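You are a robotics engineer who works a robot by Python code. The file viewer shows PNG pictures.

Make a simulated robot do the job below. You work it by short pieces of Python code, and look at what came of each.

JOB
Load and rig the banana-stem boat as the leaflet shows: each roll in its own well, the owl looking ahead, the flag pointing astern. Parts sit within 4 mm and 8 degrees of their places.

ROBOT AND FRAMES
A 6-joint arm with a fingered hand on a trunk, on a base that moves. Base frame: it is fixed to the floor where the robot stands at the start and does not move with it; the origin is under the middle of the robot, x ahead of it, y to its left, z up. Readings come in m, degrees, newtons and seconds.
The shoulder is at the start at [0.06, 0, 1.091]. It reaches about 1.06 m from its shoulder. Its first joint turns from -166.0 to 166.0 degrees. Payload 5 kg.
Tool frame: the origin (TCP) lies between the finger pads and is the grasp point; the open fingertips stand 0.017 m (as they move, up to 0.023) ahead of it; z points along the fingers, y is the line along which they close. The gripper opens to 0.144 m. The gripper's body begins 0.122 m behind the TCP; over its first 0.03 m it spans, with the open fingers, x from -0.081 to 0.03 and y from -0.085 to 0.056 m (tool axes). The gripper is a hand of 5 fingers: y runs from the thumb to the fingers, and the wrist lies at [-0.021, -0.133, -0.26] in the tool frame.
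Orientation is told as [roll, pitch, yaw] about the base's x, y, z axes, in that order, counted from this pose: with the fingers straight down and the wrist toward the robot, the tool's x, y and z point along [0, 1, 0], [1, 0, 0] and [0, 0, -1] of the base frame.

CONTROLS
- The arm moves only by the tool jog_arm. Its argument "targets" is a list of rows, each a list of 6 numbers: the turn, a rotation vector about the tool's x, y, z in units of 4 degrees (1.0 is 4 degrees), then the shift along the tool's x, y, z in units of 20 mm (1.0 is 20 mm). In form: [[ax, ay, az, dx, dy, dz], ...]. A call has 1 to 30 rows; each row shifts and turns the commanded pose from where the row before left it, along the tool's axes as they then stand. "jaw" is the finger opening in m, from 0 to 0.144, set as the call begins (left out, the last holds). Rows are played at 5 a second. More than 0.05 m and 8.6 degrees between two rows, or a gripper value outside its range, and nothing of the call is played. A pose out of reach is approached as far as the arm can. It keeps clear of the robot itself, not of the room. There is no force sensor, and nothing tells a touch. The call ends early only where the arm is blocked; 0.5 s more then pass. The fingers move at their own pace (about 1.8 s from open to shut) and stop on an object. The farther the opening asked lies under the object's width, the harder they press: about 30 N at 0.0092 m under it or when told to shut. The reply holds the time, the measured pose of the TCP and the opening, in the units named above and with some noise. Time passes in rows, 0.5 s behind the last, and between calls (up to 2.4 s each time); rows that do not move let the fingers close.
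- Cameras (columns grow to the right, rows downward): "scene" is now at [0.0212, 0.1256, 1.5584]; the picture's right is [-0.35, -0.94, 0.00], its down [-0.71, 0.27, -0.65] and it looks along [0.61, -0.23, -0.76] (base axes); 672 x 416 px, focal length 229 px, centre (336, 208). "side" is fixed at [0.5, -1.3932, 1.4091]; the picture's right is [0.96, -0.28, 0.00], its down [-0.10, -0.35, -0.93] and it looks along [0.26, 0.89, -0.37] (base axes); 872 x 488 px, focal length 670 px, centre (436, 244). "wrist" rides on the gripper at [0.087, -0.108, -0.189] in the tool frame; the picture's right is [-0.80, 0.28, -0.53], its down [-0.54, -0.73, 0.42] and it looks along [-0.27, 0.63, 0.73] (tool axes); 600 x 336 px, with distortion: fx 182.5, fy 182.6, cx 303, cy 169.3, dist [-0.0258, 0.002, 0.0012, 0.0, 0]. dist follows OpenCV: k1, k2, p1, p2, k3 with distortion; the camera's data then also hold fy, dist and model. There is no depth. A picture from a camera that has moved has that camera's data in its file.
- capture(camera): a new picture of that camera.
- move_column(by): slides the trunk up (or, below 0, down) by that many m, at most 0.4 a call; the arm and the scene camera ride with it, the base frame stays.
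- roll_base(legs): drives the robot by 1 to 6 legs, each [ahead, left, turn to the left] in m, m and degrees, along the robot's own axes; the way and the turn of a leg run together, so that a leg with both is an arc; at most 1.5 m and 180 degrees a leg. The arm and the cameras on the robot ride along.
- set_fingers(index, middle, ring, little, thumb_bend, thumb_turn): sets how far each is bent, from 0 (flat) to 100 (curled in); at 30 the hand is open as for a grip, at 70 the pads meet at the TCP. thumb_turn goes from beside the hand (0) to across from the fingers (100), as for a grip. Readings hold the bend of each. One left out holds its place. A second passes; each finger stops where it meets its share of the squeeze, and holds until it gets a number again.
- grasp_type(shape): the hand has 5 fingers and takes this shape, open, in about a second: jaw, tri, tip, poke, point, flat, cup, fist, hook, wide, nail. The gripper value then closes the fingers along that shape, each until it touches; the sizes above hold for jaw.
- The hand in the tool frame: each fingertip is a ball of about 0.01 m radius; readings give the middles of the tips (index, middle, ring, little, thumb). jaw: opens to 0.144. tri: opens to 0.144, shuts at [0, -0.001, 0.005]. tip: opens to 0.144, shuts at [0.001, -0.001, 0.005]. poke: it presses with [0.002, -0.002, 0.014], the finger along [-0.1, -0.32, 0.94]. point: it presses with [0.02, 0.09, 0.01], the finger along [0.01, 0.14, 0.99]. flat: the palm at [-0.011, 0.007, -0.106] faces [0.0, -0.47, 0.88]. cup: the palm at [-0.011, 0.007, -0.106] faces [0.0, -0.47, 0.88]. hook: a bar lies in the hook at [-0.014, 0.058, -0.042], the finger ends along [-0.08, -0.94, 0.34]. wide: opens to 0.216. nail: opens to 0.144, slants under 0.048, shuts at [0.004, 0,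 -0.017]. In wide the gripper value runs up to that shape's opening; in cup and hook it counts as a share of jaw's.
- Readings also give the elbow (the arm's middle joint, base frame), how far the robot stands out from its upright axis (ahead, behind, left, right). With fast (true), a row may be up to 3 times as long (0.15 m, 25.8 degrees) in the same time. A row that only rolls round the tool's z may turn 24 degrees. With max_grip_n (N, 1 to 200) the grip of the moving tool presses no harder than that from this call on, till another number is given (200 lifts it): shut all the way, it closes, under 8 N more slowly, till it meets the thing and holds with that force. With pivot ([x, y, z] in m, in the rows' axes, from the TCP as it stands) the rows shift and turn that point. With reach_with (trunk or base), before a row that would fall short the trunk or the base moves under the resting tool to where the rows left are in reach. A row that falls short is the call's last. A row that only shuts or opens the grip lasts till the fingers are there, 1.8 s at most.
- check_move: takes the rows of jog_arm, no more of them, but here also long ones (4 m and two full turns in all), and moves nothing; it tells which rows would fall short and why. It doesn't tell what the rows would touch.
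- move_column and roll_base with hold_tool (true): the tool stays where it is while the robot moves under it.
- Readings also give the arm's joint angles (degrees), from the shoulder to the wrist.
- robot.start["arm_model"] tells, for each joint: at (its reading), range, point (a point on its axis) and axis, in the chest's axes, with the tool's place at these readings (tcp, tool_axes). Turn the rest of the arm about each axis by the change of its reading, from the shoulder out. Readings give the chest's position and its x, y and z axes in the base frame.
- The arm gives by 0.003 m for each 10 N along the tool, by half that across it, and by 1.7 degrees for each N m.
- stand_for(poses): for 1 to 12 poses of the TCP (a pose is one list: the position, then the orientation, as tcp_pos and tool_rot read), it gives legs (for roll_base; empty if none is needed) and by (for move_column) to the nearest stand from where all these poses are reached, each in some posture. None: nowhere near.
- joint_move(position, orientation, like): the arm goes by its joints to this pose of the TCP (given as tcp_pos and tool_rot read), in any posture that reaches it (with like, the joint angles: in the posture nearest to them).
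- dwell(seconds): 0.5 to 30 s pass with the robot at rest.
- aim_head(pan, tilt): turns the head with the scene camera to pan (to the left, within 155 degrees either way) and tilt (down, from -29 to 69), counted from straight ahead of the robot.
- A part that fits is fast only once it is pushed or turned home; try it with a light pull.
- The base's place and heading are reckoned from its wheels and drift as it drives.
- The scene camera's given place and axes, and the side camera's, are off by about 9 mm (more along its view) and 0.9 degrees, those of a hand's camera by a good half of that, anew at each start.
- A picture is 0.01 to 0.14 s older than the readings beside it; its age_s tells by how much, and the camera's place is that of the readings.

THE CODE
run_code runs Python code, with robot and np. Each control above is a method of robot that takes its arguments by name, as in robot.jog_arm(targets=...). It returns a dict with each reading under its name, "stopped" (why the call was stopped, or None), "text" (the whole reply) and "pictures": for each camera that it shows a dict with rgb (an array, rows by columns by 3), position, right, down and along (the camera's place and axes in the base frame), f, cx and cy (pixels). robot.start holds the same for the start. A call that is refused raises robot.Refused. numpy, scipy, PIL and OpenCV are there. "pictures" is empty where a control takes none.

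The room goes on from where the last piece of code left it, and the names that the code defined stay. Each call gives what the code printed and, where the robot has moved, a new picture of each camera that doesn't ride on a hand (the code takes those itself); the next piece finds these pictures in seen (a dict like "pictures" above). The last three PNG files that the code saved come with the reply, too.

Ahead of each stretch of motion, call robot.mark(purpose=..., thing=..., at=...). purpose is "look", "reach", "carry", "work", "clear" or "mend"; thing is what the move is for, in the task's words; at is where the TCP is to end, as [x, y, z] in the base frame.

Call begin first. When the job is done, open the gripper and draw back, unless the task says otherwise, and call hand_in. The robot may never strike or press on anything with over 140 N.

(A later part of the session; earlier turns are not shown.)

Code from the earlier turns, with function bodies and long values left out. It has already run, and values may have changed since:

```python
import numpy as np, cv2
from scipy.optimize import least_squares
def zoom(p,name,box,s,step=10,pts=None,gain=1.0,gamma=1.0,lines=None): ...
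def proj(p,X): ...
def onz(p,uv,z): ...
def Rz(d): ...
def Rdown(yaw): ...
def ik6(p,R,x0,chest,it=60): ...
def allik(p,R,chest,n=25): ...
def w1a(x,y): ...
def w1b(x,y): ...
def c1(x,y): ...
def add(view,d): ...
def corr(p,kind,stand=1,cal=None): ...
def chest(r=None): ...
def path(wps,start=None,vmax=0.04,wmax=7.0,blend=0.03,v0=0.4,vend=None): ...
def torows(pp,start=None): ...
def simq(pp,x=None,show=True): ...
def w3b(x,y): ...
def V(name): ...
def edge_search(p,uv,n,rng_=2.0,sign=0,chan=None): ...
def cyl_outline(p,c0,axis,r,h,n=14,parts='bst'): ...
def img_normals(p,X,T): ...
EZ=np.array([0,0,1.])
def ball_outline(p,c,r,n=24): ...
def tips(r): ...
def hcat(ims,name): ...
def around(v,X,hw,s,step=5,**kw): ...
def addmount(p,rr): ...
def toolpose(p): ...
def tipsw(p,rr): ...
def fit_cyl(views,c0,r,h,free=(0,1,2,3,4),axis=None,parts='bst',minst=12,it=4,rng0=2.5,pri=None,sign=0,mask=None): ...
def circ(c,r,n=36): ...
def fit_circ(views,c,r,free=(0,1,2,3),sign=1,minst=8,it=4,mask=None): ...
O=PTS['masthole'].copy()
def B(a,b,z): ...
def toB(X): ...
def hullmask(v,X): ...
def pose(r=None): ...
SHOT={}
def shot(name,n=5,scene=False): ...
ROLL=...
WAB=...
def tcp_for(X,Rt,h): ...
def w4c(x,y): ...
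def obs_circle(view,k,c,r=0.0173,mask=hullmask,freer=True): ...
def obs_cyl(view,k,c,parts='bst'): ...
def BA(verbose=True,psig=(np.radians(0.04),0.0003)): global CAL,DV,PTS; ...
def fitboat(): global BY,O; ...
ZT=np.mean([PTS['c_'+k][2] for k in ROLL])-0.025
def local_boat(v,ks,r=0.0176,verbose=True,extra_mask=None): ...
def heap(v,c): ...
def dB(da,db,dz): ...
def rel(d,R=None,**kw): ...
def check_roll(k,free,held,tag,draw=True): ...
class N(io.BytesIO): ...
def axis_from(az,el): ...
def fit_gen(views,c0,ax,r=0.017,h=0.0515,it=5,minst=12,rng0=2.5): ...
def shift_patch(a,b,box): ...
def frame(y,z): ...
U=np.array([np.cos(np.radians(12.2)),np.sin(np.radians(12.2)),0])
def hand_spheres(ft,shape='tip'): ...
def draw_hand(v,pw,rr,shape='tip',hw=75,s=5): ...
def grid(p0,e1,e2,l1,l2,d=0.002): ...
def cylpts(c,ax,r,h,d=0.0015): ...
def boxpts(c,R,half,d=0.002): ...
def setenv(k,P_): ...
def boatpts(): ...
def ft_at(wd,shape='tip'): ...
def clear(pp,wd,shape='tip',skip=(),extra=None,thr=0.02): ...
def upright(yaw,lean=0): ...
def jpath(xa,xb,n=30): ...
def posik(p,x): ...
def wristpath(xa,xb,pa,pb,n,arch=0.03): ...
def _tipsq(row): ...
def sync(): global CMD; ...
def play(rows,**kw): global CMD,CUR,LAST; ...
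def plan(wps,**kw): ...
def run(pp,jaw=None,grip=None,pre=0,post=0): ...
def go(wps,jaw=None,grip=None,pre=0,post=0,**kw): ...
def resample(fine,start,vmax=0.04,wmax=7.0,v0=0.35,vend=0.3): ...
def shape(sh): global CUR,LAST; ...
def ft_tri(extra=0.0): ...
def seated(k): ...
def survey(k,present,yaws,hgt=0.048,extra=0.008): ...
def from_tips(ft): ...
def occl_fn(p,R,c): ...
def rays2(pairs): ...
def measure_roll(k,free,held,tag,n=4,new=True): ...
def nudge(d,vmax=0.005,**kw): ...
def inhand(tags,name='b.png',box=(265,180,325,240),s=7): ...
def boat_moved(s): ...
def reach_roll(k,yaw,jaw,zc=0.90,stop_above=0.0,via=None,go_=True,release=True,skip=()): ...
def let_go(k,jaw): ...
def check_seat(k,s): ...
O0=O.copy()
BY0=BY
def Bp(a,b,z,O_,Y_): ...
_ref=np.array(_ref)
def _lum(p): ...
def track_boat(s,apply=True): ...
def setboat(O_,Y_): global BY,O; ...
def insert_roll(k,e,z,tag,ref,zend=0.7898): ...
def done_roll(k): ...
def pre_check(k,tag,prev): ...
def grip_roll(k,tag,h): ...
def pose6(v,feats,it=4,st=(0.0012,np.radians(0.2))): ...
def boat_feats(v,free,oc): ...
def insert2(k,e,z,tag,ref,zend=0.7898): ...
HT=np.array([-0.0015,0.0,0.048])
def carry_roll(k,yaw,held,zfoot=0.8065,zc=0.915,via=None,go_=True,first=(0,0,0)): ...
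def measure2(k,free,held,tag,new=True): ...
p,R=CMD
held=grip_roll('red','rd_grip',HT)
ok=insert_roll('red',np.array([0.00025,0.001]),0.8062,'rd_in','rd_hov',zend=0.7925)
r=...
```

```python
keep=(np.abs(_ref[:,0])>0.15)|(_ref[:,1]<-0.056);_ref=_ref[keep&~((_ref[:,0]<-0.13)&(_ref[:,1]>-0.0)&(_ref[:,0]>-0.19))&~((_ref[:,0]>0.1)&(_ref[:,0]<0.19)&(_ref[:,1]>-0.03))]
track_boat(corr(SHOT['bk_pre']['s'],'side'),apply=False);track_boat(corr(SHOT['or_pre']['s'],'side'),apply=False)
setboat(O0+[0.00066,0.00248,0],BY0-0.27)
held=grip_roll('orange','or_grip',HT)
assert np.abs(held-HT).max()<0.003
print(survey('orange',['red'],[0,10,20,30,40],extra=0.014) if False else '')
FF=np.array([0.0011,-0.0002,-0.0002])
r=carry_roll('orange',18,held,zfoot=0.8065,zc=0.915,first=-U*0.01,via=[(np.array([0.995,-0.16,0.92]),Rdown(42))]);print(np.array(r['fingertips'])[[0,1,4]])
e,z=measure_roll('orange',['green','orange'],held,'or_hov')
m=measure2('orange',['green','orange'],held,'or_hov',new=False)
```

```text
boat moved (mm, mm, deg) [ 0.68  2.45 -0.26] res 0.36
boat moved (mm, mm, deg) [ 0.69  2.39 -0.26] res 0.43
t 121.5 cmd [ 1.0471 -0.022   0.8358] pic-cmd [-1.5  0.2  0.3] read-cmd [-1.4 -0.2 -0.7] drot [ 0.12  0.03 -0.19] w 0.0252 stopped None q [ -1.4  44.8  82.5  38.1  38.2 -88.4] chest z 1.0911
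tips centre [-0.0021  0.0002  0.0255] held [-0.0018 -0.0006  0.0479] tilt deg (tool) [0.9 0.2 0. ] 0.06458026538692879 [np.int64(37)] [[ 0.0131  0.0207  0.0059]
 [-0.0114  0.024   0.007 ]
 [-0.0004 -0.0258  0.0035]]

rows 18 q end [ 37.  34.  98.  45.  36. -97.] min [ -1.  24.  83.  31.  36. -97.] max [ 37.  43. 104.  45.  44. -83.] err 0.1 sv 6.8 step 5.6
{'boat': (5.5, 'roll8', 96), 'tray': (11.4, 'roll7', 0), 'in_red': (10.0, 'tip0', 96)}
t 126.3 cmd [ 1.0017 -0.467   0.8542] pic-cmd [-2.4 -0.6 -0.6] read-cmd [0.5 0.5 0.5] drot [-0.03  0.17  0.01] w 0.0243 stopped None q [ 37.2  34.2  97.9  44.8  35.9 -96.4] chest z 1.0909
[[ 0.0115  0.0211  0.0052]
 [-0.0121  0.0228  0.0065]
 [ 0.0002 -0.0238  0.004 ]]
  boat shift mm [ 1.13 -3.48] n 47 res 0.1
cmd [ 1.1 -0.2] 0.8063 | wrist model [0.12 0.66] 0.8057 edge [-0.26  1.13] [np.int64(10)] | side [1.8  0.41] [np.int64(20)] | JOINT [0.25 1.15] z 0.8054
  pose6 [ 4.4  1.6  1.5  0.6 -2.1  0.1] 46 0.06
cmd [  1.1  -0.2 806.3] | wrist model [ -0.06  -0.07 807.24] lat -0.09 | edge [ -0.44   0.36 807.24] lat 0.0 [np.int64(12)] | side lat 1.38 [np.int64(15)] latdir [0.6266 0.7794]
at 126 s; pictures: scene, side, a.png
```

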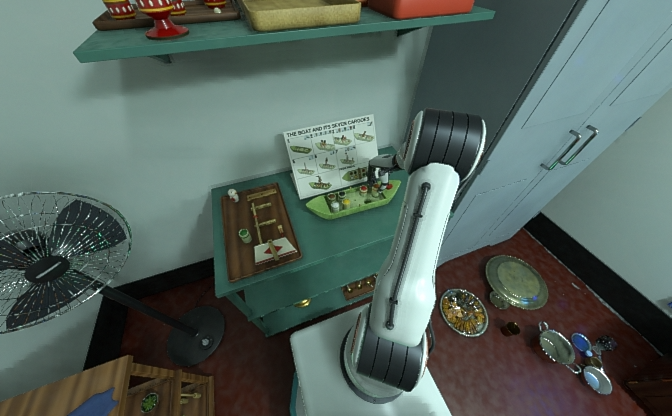

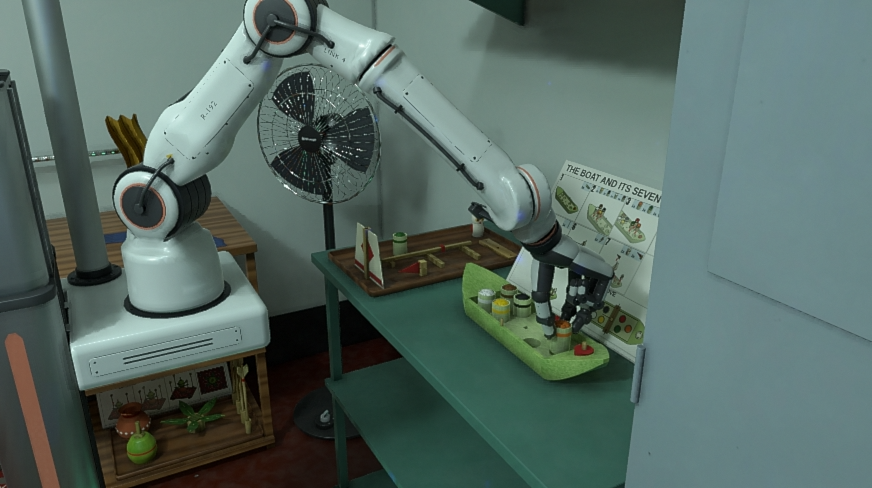

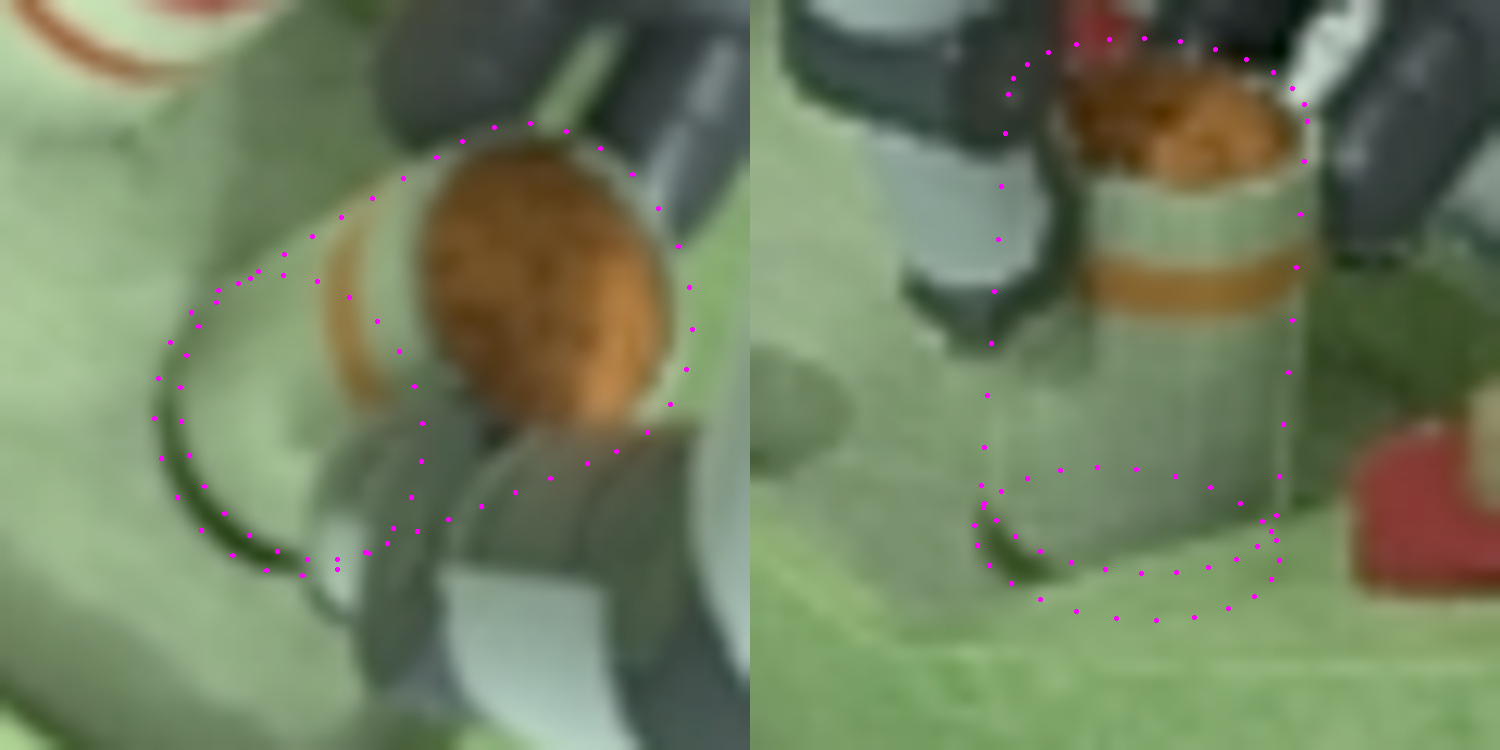

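```python
ok=insert2('orange',np.array([0.00015,0.001]),0.8057,'or_in','or_hov',zend=0.7895);print(ok)
if ok:
    done_roll('orange')
    via=[(np.array([0.90,-0.05,0.915]),Rdown(65))]
    reach_roll('green',80,0.042,zc=0.905,via=via,go_=False)
```

```text
t 127.1 cmd [ 1.0007 -0.467   0.8467] pic-cmd [ 0.3 -0.5  0.5] read-cmd [-0.5 -1.3  2. ] drot [ 0.05  0.07 -0.02] w 0.0243 stopped None q [ 37.3  34.8  98.1  46.   35.4 -97.5] chest z 1.091
in-hand shift px (array([0.01, 0.02], dtype=float32), 0.997) [[0. 0. 0.]
 [0. 0. 0.]
 [0. 0. 0.]]
True lag -0.0012799681042043876
t 128.1 cmd [ 1.0007 -0.467   0.838 ] pic-cmd [ 0.1 -0.8 -0.2] read-cmd [-0.2  0.   0.4] drot [ 0.15  0.09 -0.07] w 0.0246 stopped None q [ 37.3  35.7  98.2  47.5  34.8 -98.9] chest z 1.091
in-hand shift px (array([ 0.  , -0.01], dtype=float32), 0.989)
True
rows 21 q end [ -16.   33.  104.   49.   39. -111.] min [ -16.   19.   98.   38.   36. -111.] max [ 37.  34. 112.  49.  44. -90.] err 0.0 sv 6.7 step 4.5
{'green': (3.9, 'tip0', 117), 'mast': (18.0, 'thumb', 120), 'in_red': (9.3, 'tip0', 0), 'in_orange': (5.6, 'tip0', 0)}
at 128 s; pictures: scene, side, b.png, a.png
```

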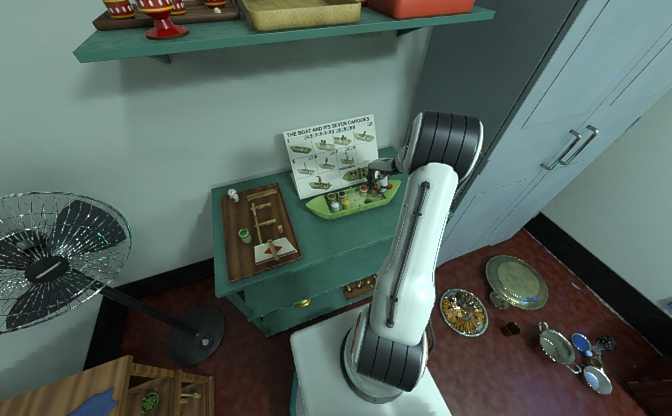

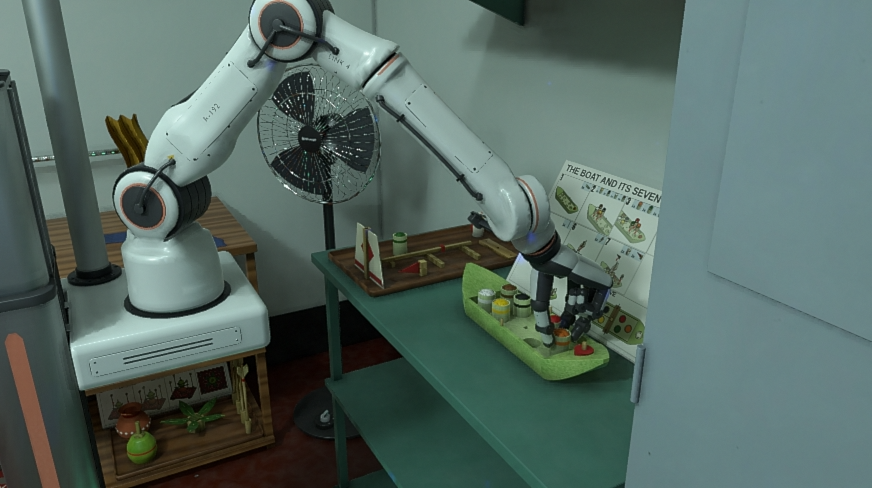

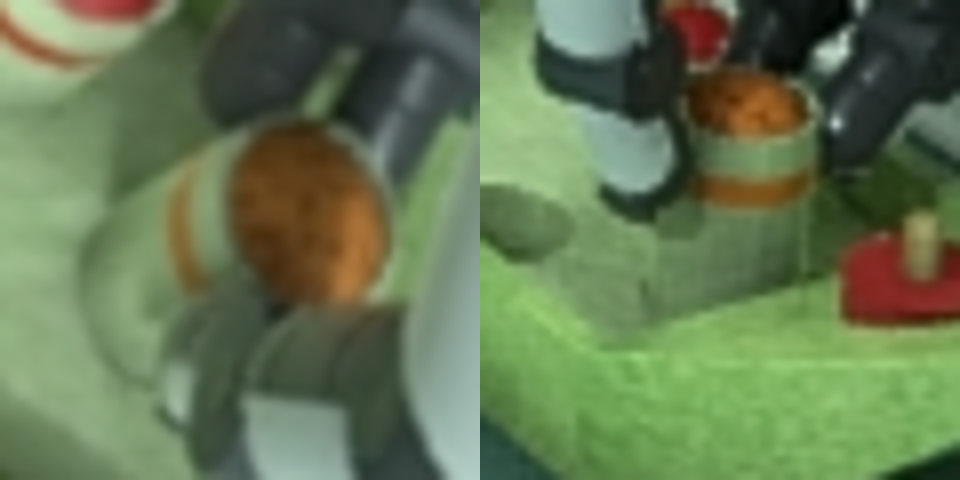

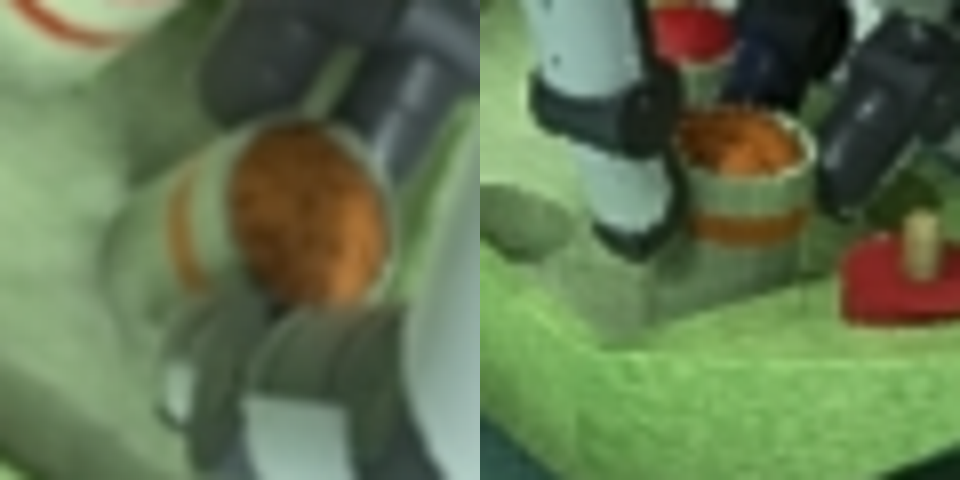

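```python
r=let_go('orange',0.042)
r=reach_roll('green',80,0.042,zc=0.905,via=via)
def pre_check(k,tag,prev):
    w,s=shot(tag,n=3)
    x,e,n=fit_cyl([w],np.r_[ROLL[k],ZT],0.017,0.0515,free=(0,1),sign=-1);p,R=pose();h=R.T@(x[:3]-p);print('in tool',h,e,n)
    track_boat(s,apply=False)
    hcat([check_seat(prev,s),around(w,x[:3]+EZ*.03,40,9,step=0,pts=proj(w,cyl_outline(w,x[:3],EZ,.017,.0515)[0]))],'b.png');return h
h=pre_check('green','gr_pre','orange')
zoom(SHOT['gr_pre']['w'],'c.png',(150,150,500,336),4.4,step=10,gain=1.2)
if np.abs(h-HT).max()<0.004: held=grip_roll('green','gr_grip',h)
```

```text
t 129.8 cmd [ 1.0007 -0.467   0.838 ] pic-cmd [ 0.2 -1.  -0.3] read-cmd [-0.2 -0.2  0.4] drot [ 0.12  0.07 -0.06] w 0.0416 stopped None q [ 37.3  35.7  98.1  47.6  34.8 -99. ] chest z 1.091
rows 21 q end [ -16.   33.  104.   49.   39. -111.] min [ -16.   19.   98.   38.   36. -111.] max [ 37.  34. 112.  49.  44. -90.] err 0.0 sv 6.7 step 4.5
{'green': (3.9, 'tip0', 117), 'mast': (18.0, 'thumb', 120), 'in_red': (9.3, 'tip0', 0), 'in_orange': (5.6, 'tip0', 0)}
t 135.1 cmd [0.8512 0.0953 0.8358] pic-cmd [-0.4 -0.8  0.8] read-cmd [-1.2 -1.3  0. ] drot [ 0.07 -0.19  0.11] w 0.0416 stopped None q [ -15.7   32.3  104.4   49.5   39.2 -111.5] chest z 1.0911
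in tool [-0.0019  0.0011  0.0488] 0.11064766646691003 [np.int64(50)]
boat moved (mm, mm, deg) [ 0.68  2.46 -0.25] res 0.42
orange foot z if upright in its well 0.7869 (bottom 0.7864 ) 0.07006521565317539 [np.int64(13)] boat [array([-0.73, -0.57], dtype=float32), array([ 0.12, -0.66], dtype=float32)]
t 136.2 cmd [0.8518 0.0963 0.8358] pic-cmd [-0.7  0.2 -0. ] read-cmd [-0.7 -0.3 -0.9] drot [ 0.04 -0.1   0.14] w 0.0246 stopped None q [ -15.8   32.5  104.    49.3   39.2 -111.1] chest z 1.0911
tips centre [-0.0006 -0.0003  0.0251] held [-0.0017 -0.0014  0.0477] tilt deg (tool) [ 1.  -0.7 -0. ] 0.05000980337706942 [np.int64(44)] [[ 0.0118  0.0215  0.0061]
 [-0.0113  0.0224  0.0059]
 [ 0.0005 -0.0259  0.0046]]
at 136 s; pictures: scene, side, b.png, c.png, a.png
```

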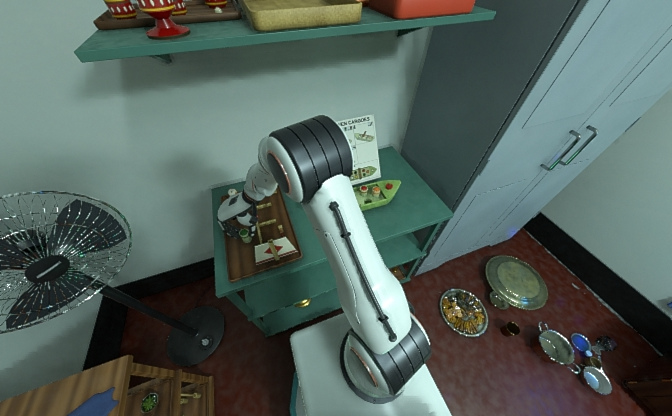

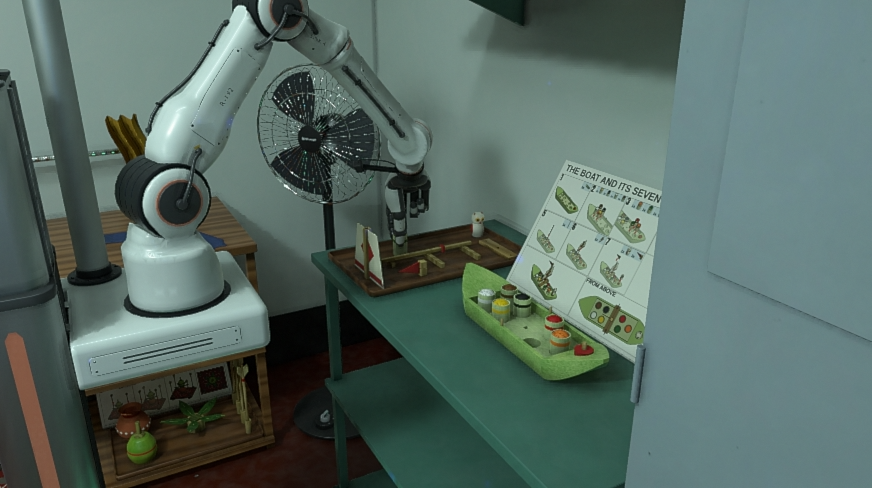

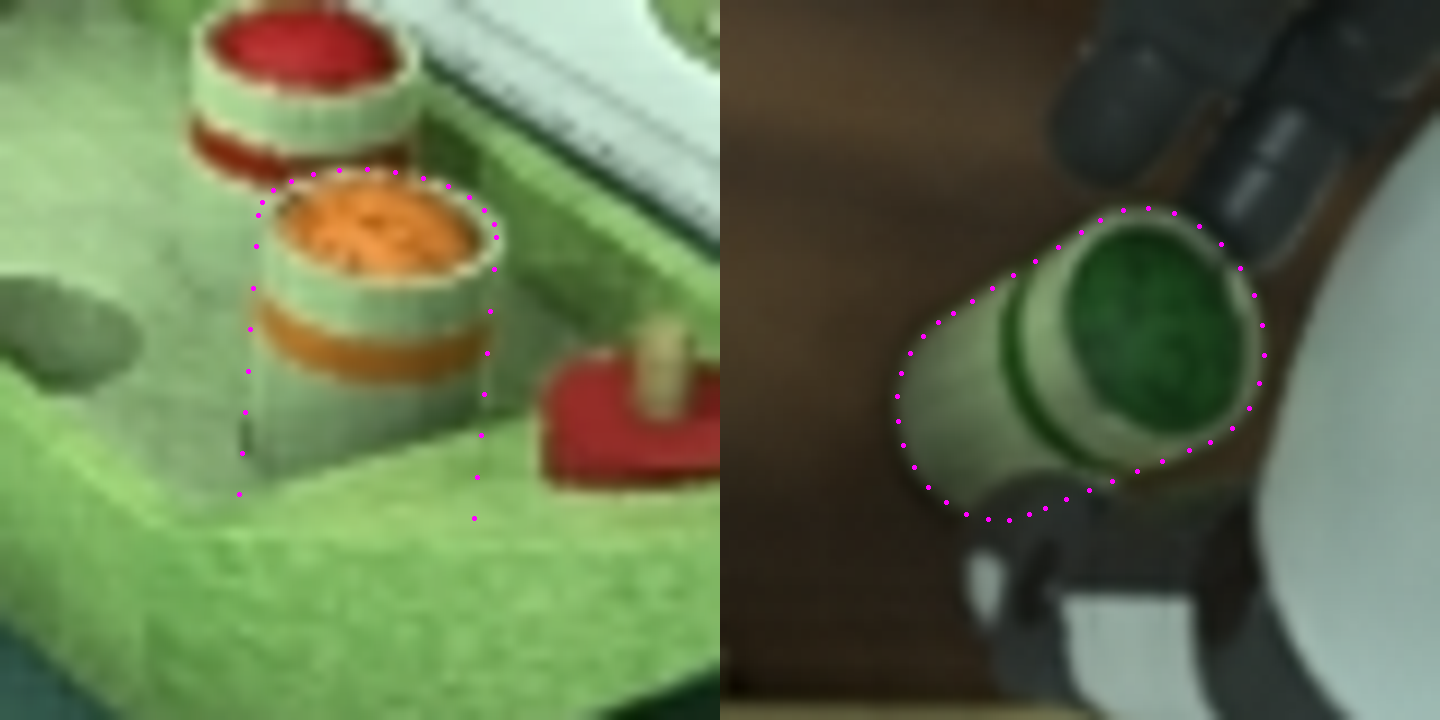

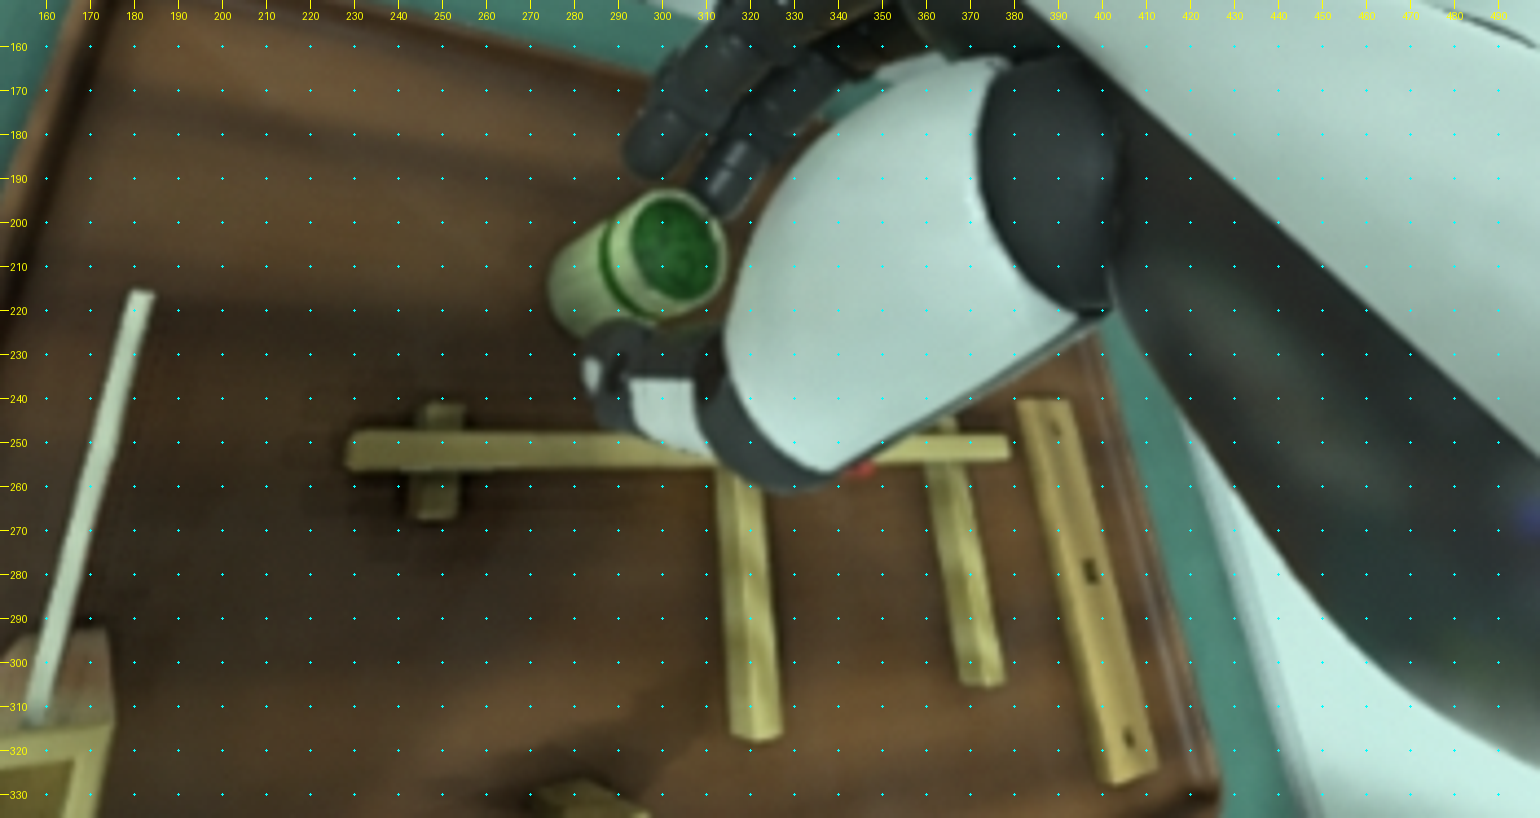

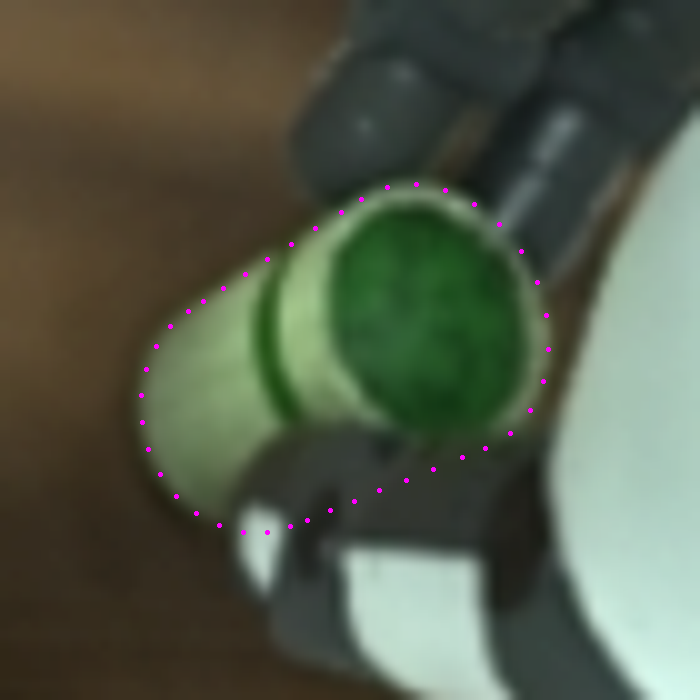

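```python
FF=np.array([0.0012,-0.0003,-0.0002])
r=carry_roll('green',83,held,zfoot=0.8068,zc=0.917);print(np.array(r['fingertips'])[[0,1,4]])
m=measure2('green',['green'],held,'gr_hov')
w=corr(SHOT['gr_hov']['w'],'wrist');p,R=pose();c=p+R@held
print(local_boat(w,['green'],extra_mask=occl_fn(p,R,c)),toB(c))
zoom(w,'b.png',(225,110,365,336),6,step=0,gamma=0.7,pts=[q for k in WAB for q in proj(w,circ(B(*WAB[k],0.838),0.017,24)[0])]+list(proj(w,[B(0,0,O[2]),B(0,-.055,.8327),B(0,.055,.8327)])))
```

```text
rows 20 q end [  36.   48.   74.   11.   88. -149.] min [ -16.   23.   73.    8.   40. -149.] max [  36.   48.  106.   47.   93. -101.] err 0.0 sv 7.6 step 5.8
{'boat': (5.8, 'roll9', 111), 'in_red': (14.3, 'tip1', 111), 'in_orange': (18.1, 'thumb', 111)}
t 141.3 cmd [ 0.9664 -0.4228  0.8543] pic-cmd [ 0.1  0.2 -0.5] read-cmd [0.3 0.8 0.1] drot [ 0.03 -0.04  0.01] w 0.0266 stopped None q [  36.1   47.3   75.    10.8   88.  -149. ] chest z 1.0908
[[ 0.0118  0.0215  0.0061]
 [-0.0123  0.0232  0.0044]
 [-0.0009 -0.0255  0.0042]]
  pose6 [ 1.4  1.  -0.1  0.4 -0.6  0.2] 4 0.08
cmd [  1.2  -0.3 806.6] | wrist model [ -0.07   0.29 806.64] lat 0.19 | edge [ -1.27   0.29 806.64] lat -0.51 [np.int64(17)] | side lat 0.33 [np.int64(16)] latdir [0.5891 0.8081]
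  boat shift mm [ 1.34 -0.49] n 7 res 0.06
[ 0.0013 -0.0005] [ 0.053  -0.0252  0.8061]
at 141 s; pictures: scene, side, a.png, b.png
```

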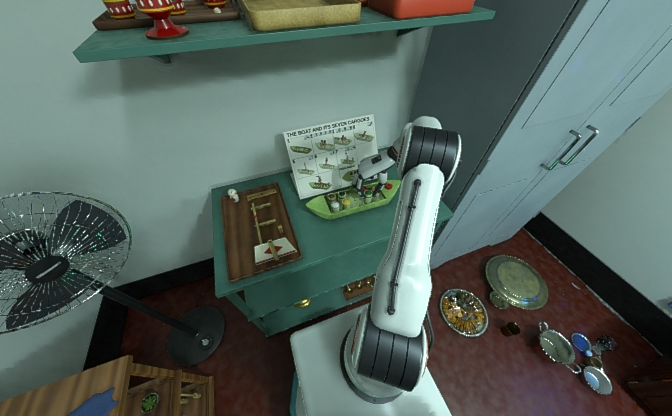

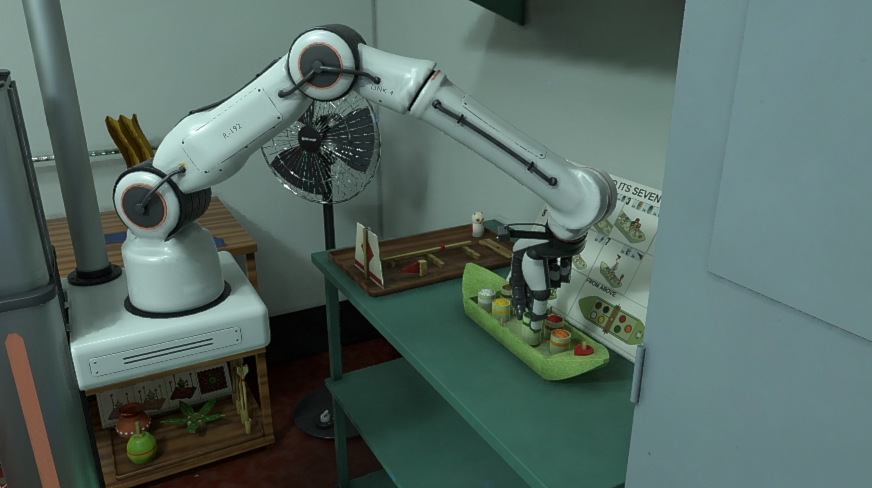

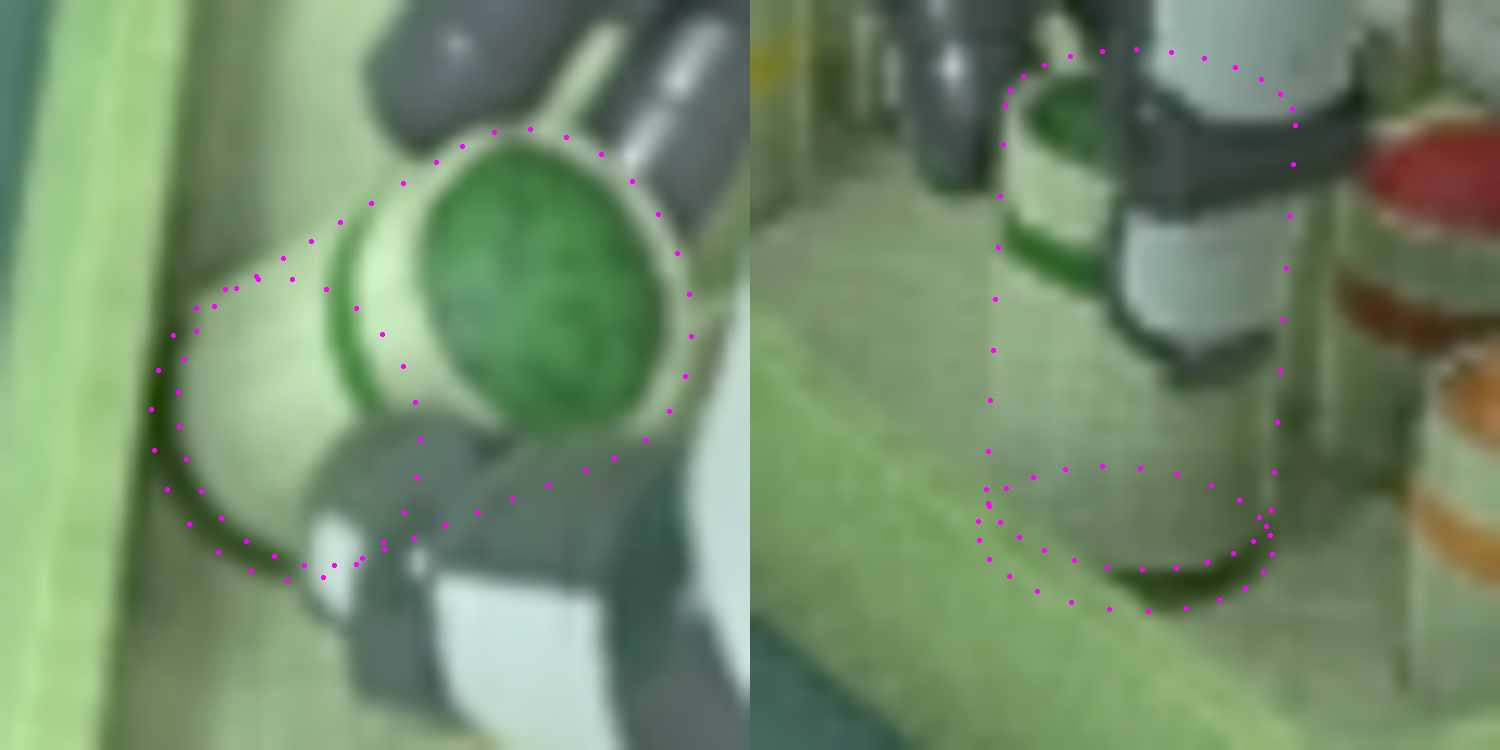

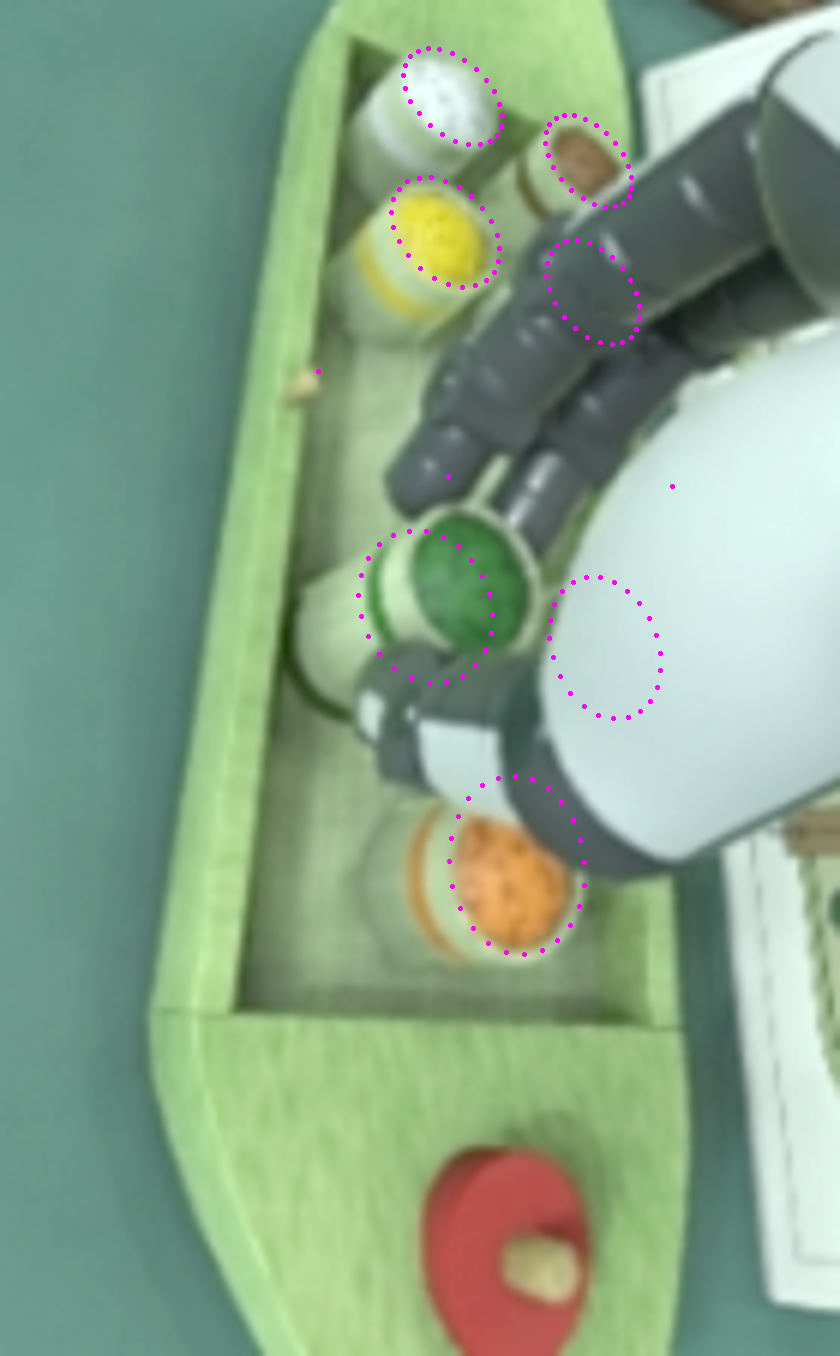

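```python
ok=insert2('green',np.array([-0.0005,0.00035]),0.8064,'gr_in','gr_hov',zend=0.7885);print(ok)
zoom(SHOT['gr_pre']['w'],'c.png',(365,232,425,336),13,step=5,gain=1.2)
```

```text
t 142.6 cmd [ 0.9661 -0.4234  0.8461] pic-cmd [-2.2  0.1 -0.1] read-cmd [-0.4 -0.7 -0.4] drot [ 0.02 -0.03  0.05] w 0.0266 stopped None q [  36.2   48.    75.1   11.2   87.3 -149.2] chest z 1.0909
in-hand shift px (array([0.02, 0.01], dtype=float32), 0.993) [[0. 0. 0.]
 [0. 0. 0.]
 [0. 0. 0.]]
True lag 0.0002417375869955274
t 143.5 cmd [ 0.9661 -0.4234  0.8364] pic-cmd [-1.7  0.5  0. ] read-cmd [-0.  -0.7 -1.3] drot [-0.03 -0.03  0.08] w 0.0266 stopped None q [  36.2   48.9   75.1   11.7   86.4 -149.4] chest z 1.0909
in-hand shift px (array([0.31, 0.21], dtype=float32), 0.946)
True
at 144 s; pictures: scene, side, b.png, a.png, c.png
```

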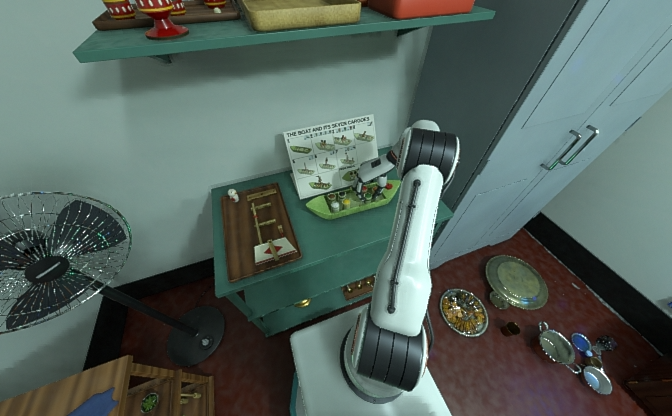

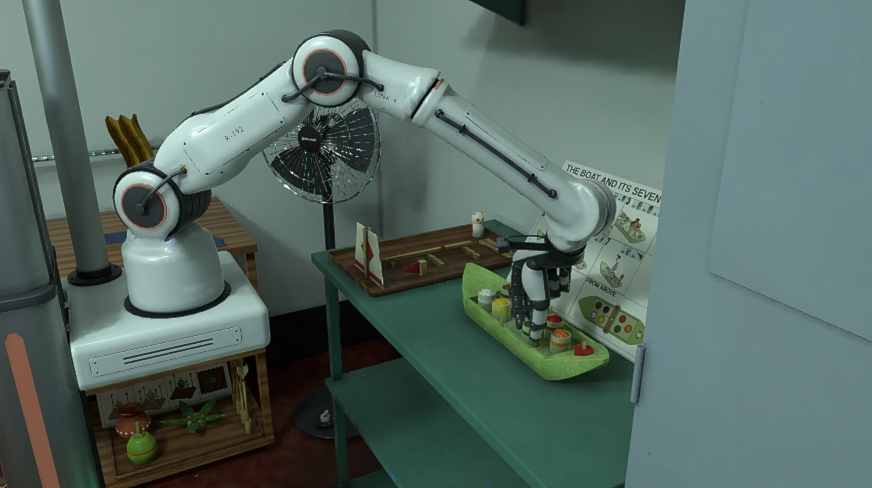

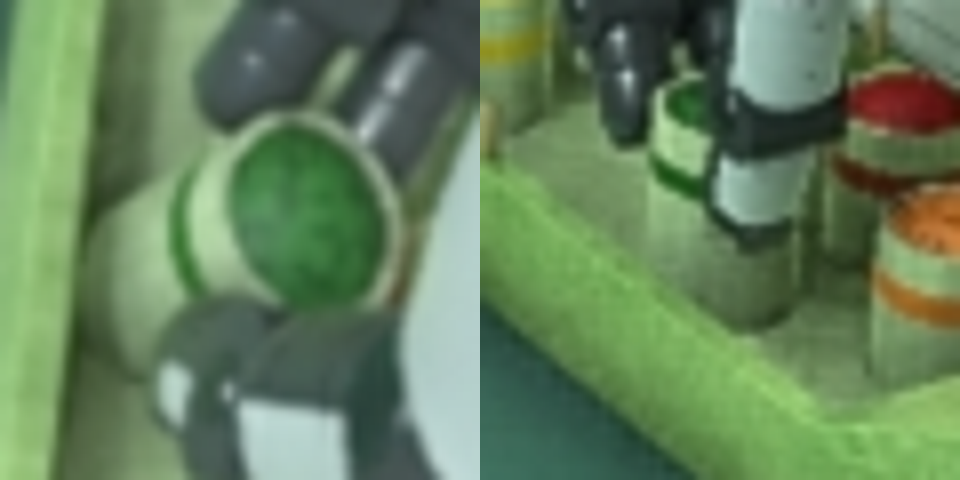

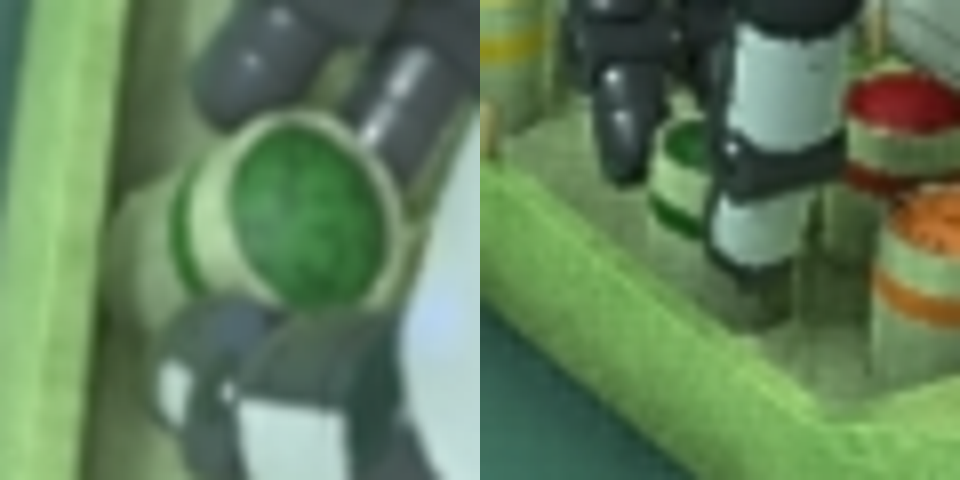

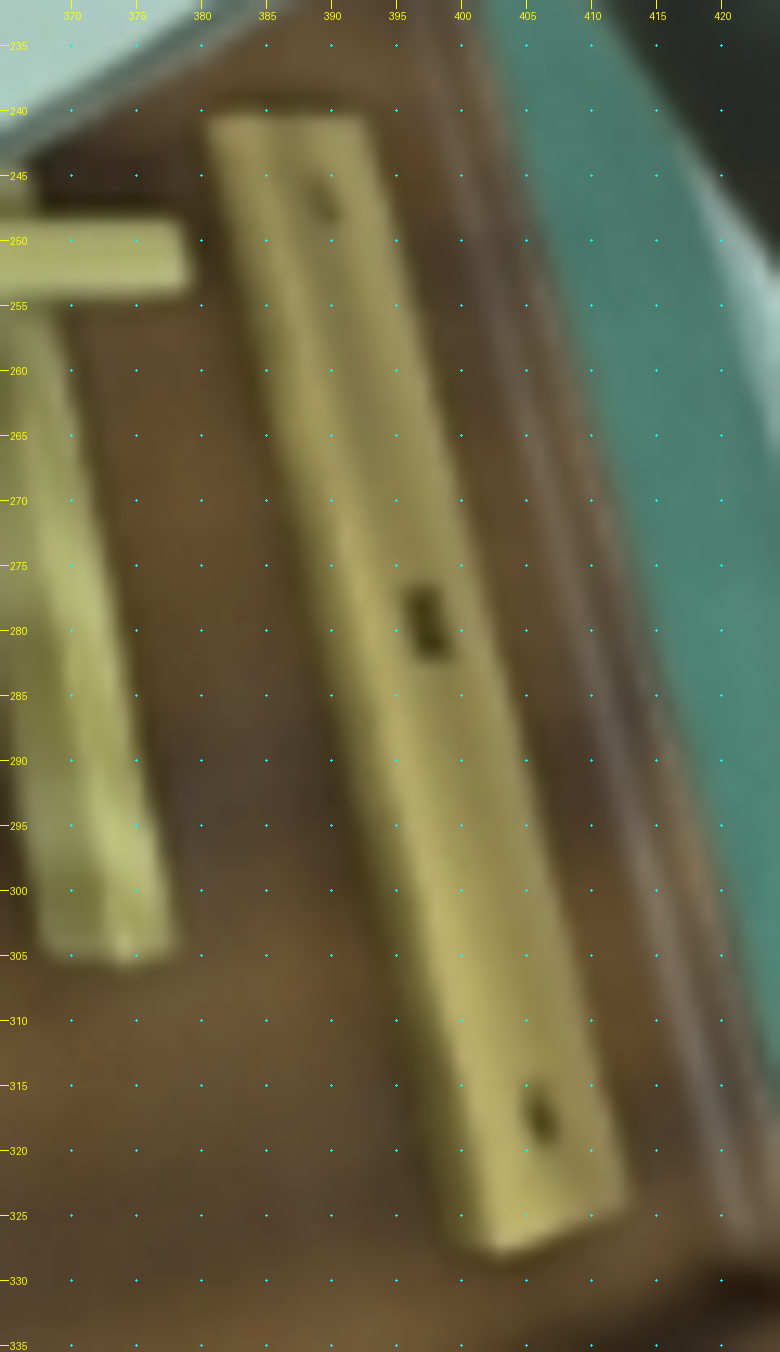

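```python
def box_edges(v,c,R,half,mode='sil',d=0.004):
    """samples on the box's edges: silhouette ('sil') or all seen ('all'); tangents so that normals point outward for the silhouette"""
    X=[];T=[];cam=R.T@(v['position']-c)
    for i in range(3):
        j,k=(i+1)%3,(i+2)%3
        for sj in (-1,1):
            for sk in (-1,1):
                vj=sj*cam[j]>half[j];vk=sk*cam[k]>half[k]
                if (vj!=vk) or (mode=='all' and vj and vk):
                    n=max(2,int(2*half[i]/d));ts=(np.arange(n)+.5)/n*2-1;ts=ts*(1-min(0.5,0.001/half[i]))
                    m=c+R[:,j]*sj*half[j]+R[:,k]*sk*half[k];t=R[:,i].copy()
                    uv,nn=img_normals(v,m[None],t[None])
                    if (uv[0]-proj(v,c)[0])@nn[0]<0:t=-t
                    for s_ in ts:X.append(m+R[:,i]*half[i]*s_);T.append(t)
    return np.array(X),np.array(T)
def fit_model(views,fn,x0,pri,sign=-1,minst=10,it=4,rng0=2.5,masks=None,vsig=None,chan=None,ret=False):
    """fn(v,x)->(X,T). vsig: per view sigma (m) of a free shift of that view"""
    x=np.array(x0,float);x0=x.copy();pri=np.array(pri,float);free=np.where(pri>0)[0];nv=len(views);vs=np.zeros(nv) if vsig is None else np.array(vsig,float);sh=np.zeros((nv,3))
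    for k in range(it):
        M=[]
        for j,v in enumerate(views):
            X,T=fn(v,x);uv,n=img_normals(v,X+sh[j],T);off,st=edge_search(v,uv,n,rng_=rng0 if k<2 else 1.25,sign=sign,chan=chan);ok=st>minst
            if masks is not None and masks[j] is not None: ok&=masks[j](v,X)
            M.append((uv+off[:,None]*n,n,ok,X))
        xl=x.copy();Js=[]
        for j,v in enumerate(views):
            X=M[j][3];J=[]
            for i in free:
                xx=xl.copy();xx[i]+=pri[i]*1e-3;X2=fn(v,xx)[0];J.append((X2-X)/(pri[i]*1e-3) if X2.shape==X.shape else 0*X)
            Js.append(np.array(J))
        def f(y):
            dx=y[:len(free)];s_=y[len(free):].reshape(nv,3);res=[]
            for j,v in enumerate(views):
                m,n,ok,X=M[j];r_=((proj(v,X+np.tensordot(dx,Js[j],1)+s_[j]*vs[j])-m)*n).sum(1)[ok]/0.4
                res.append(np.sign(r_)*np.sqrt(np.log1p((2*r_)**2))/2)
            return np.concatenate(res+[(xl[free]+dx-x0[free])/pri[free],s_.ravel()])
        s_=least_squares(f,np.r_[np.zeros(len(free)),(sh/np.maximum(vs,1e-9)[:,None]).ravel()],x_scale=np.r_[pri[free],np.ones(3*nv)])
        x[free]=xl[free]+s_.x[:len(free)];sh=s_.x[len(free):].reshape(nv,3)*vs[:,None]
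    sd=np.sqrt(np.diag(np.linalg.inv(s_.jac.T@s_.jac)))[:len(free)]
    print('  fit',x.round(4),'sd',sd.round(4),'n',[int(m[2].sum()) for m in M],'res',round(float(np.median(np.abs(s_.fun)))*.4,2),'view shifts',(sh*1000).round(1).tolist())
    return x,sh
def hand_mask(tag,held_pts=None):
    p,R=toolpose(SHOT[tag]['w']);rr=SHOT[tag]['r'];S=np.array(list(hand_spheres(rr['fingertips'],'tri' if rr['shape']=='tri' else 'tip').values())[3:]);C_=p+S[:,:3]@R.T;r_=S[:,3]+0.004
    def m(v,X):
        d=X-v['position'];L=np.linalg.norm(d,axis=1);d=d/L[:,None];Cc=C_-v['position']
        return ((np.linalg.norm(np.cross(d[:,None,:],Cc[None]),axis=2)>r_)|(d@Cc.T>L[:,None]+0.005)|(d@Cc.T<0)).all(1)
    return m
def WV(tag): return corr(SHOT[tag]['w'],'wrist')
def SV(tag): return corr(SHOT[tag]['s'],'side')
v=WV('gr_pre');hs=[onz(v,u,0.795) for u in ((389.4,247.2),(397.3,279.5),(406,317.4))];print(hs,np.linalg.norm(hs[0]-hs[2]))
tyaw=np.degrees(np.arctan2(*(hs[0]-hs[2])[[1,0]]))-90
def thw_fn(v,x): return box_edges(v,np.r_[x[0],x[1],ZT+x[5]/2],Rz(x[2]),(x[3]/2,x[4]/2,x[5]/2))
vs_=[WV('gr_pre'),WV('gr_grip'),WV('wh_pre'),WV('bk_pre'),SV('gr_hov'),WV('wh_hov'),V('W3')]
tw,sh=fit_model(vs_,thw_fn,[hs[1][0],hs[1][1],tyaw,0.028,0.132,0.007],[.005,.005,3,.004,.006,.003],masks=[hand_mask('gr_pre'),hand_mask('gr_grip'),hand_mask('wh_pre'),hand_mask('bk_pre'),None,None,None],vsig=[.0012]*4+[.0005,.0012,.0012])
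hcat([around(v,np.r_[tw[:2],.792],45,4.2,step=0,gamma=.7,pts=proj(v,thw_fn(v,tw)[0]+s_)) for v,s_ in list(zip(vs_,sh))[:1]+list(zip(vs_,sh))[2:5]],'a.png')
```

```text
[array([1.0802, 0.1034, 0.795 ]), array([1.0925, 0.0504, 0.795 ]), array([ 1.1038, -0.0036,  0.795 ])] 0.10961997830616042
  fit [ 1.0963  0.0523 12.4089  0.0248  0.1356  0.0051] sd [0.0007 0.0006 0.1793 0.0012 0.0015 0.0008] n [60, 65, 37, 54, 65, 52, 33] res 0.09 view shifts [[0.6, -0.4, 1.0], [0.1, -0.3, -0.2], [0.6, 0.1, 0.8], [0.4, 0.9, 0.6], [-0.1, 0.1, 0.1], [-1.0, 0.6, 0.2], [-0.0, -1.3, -0.5]]
at 144 s; pictures: a.png
```

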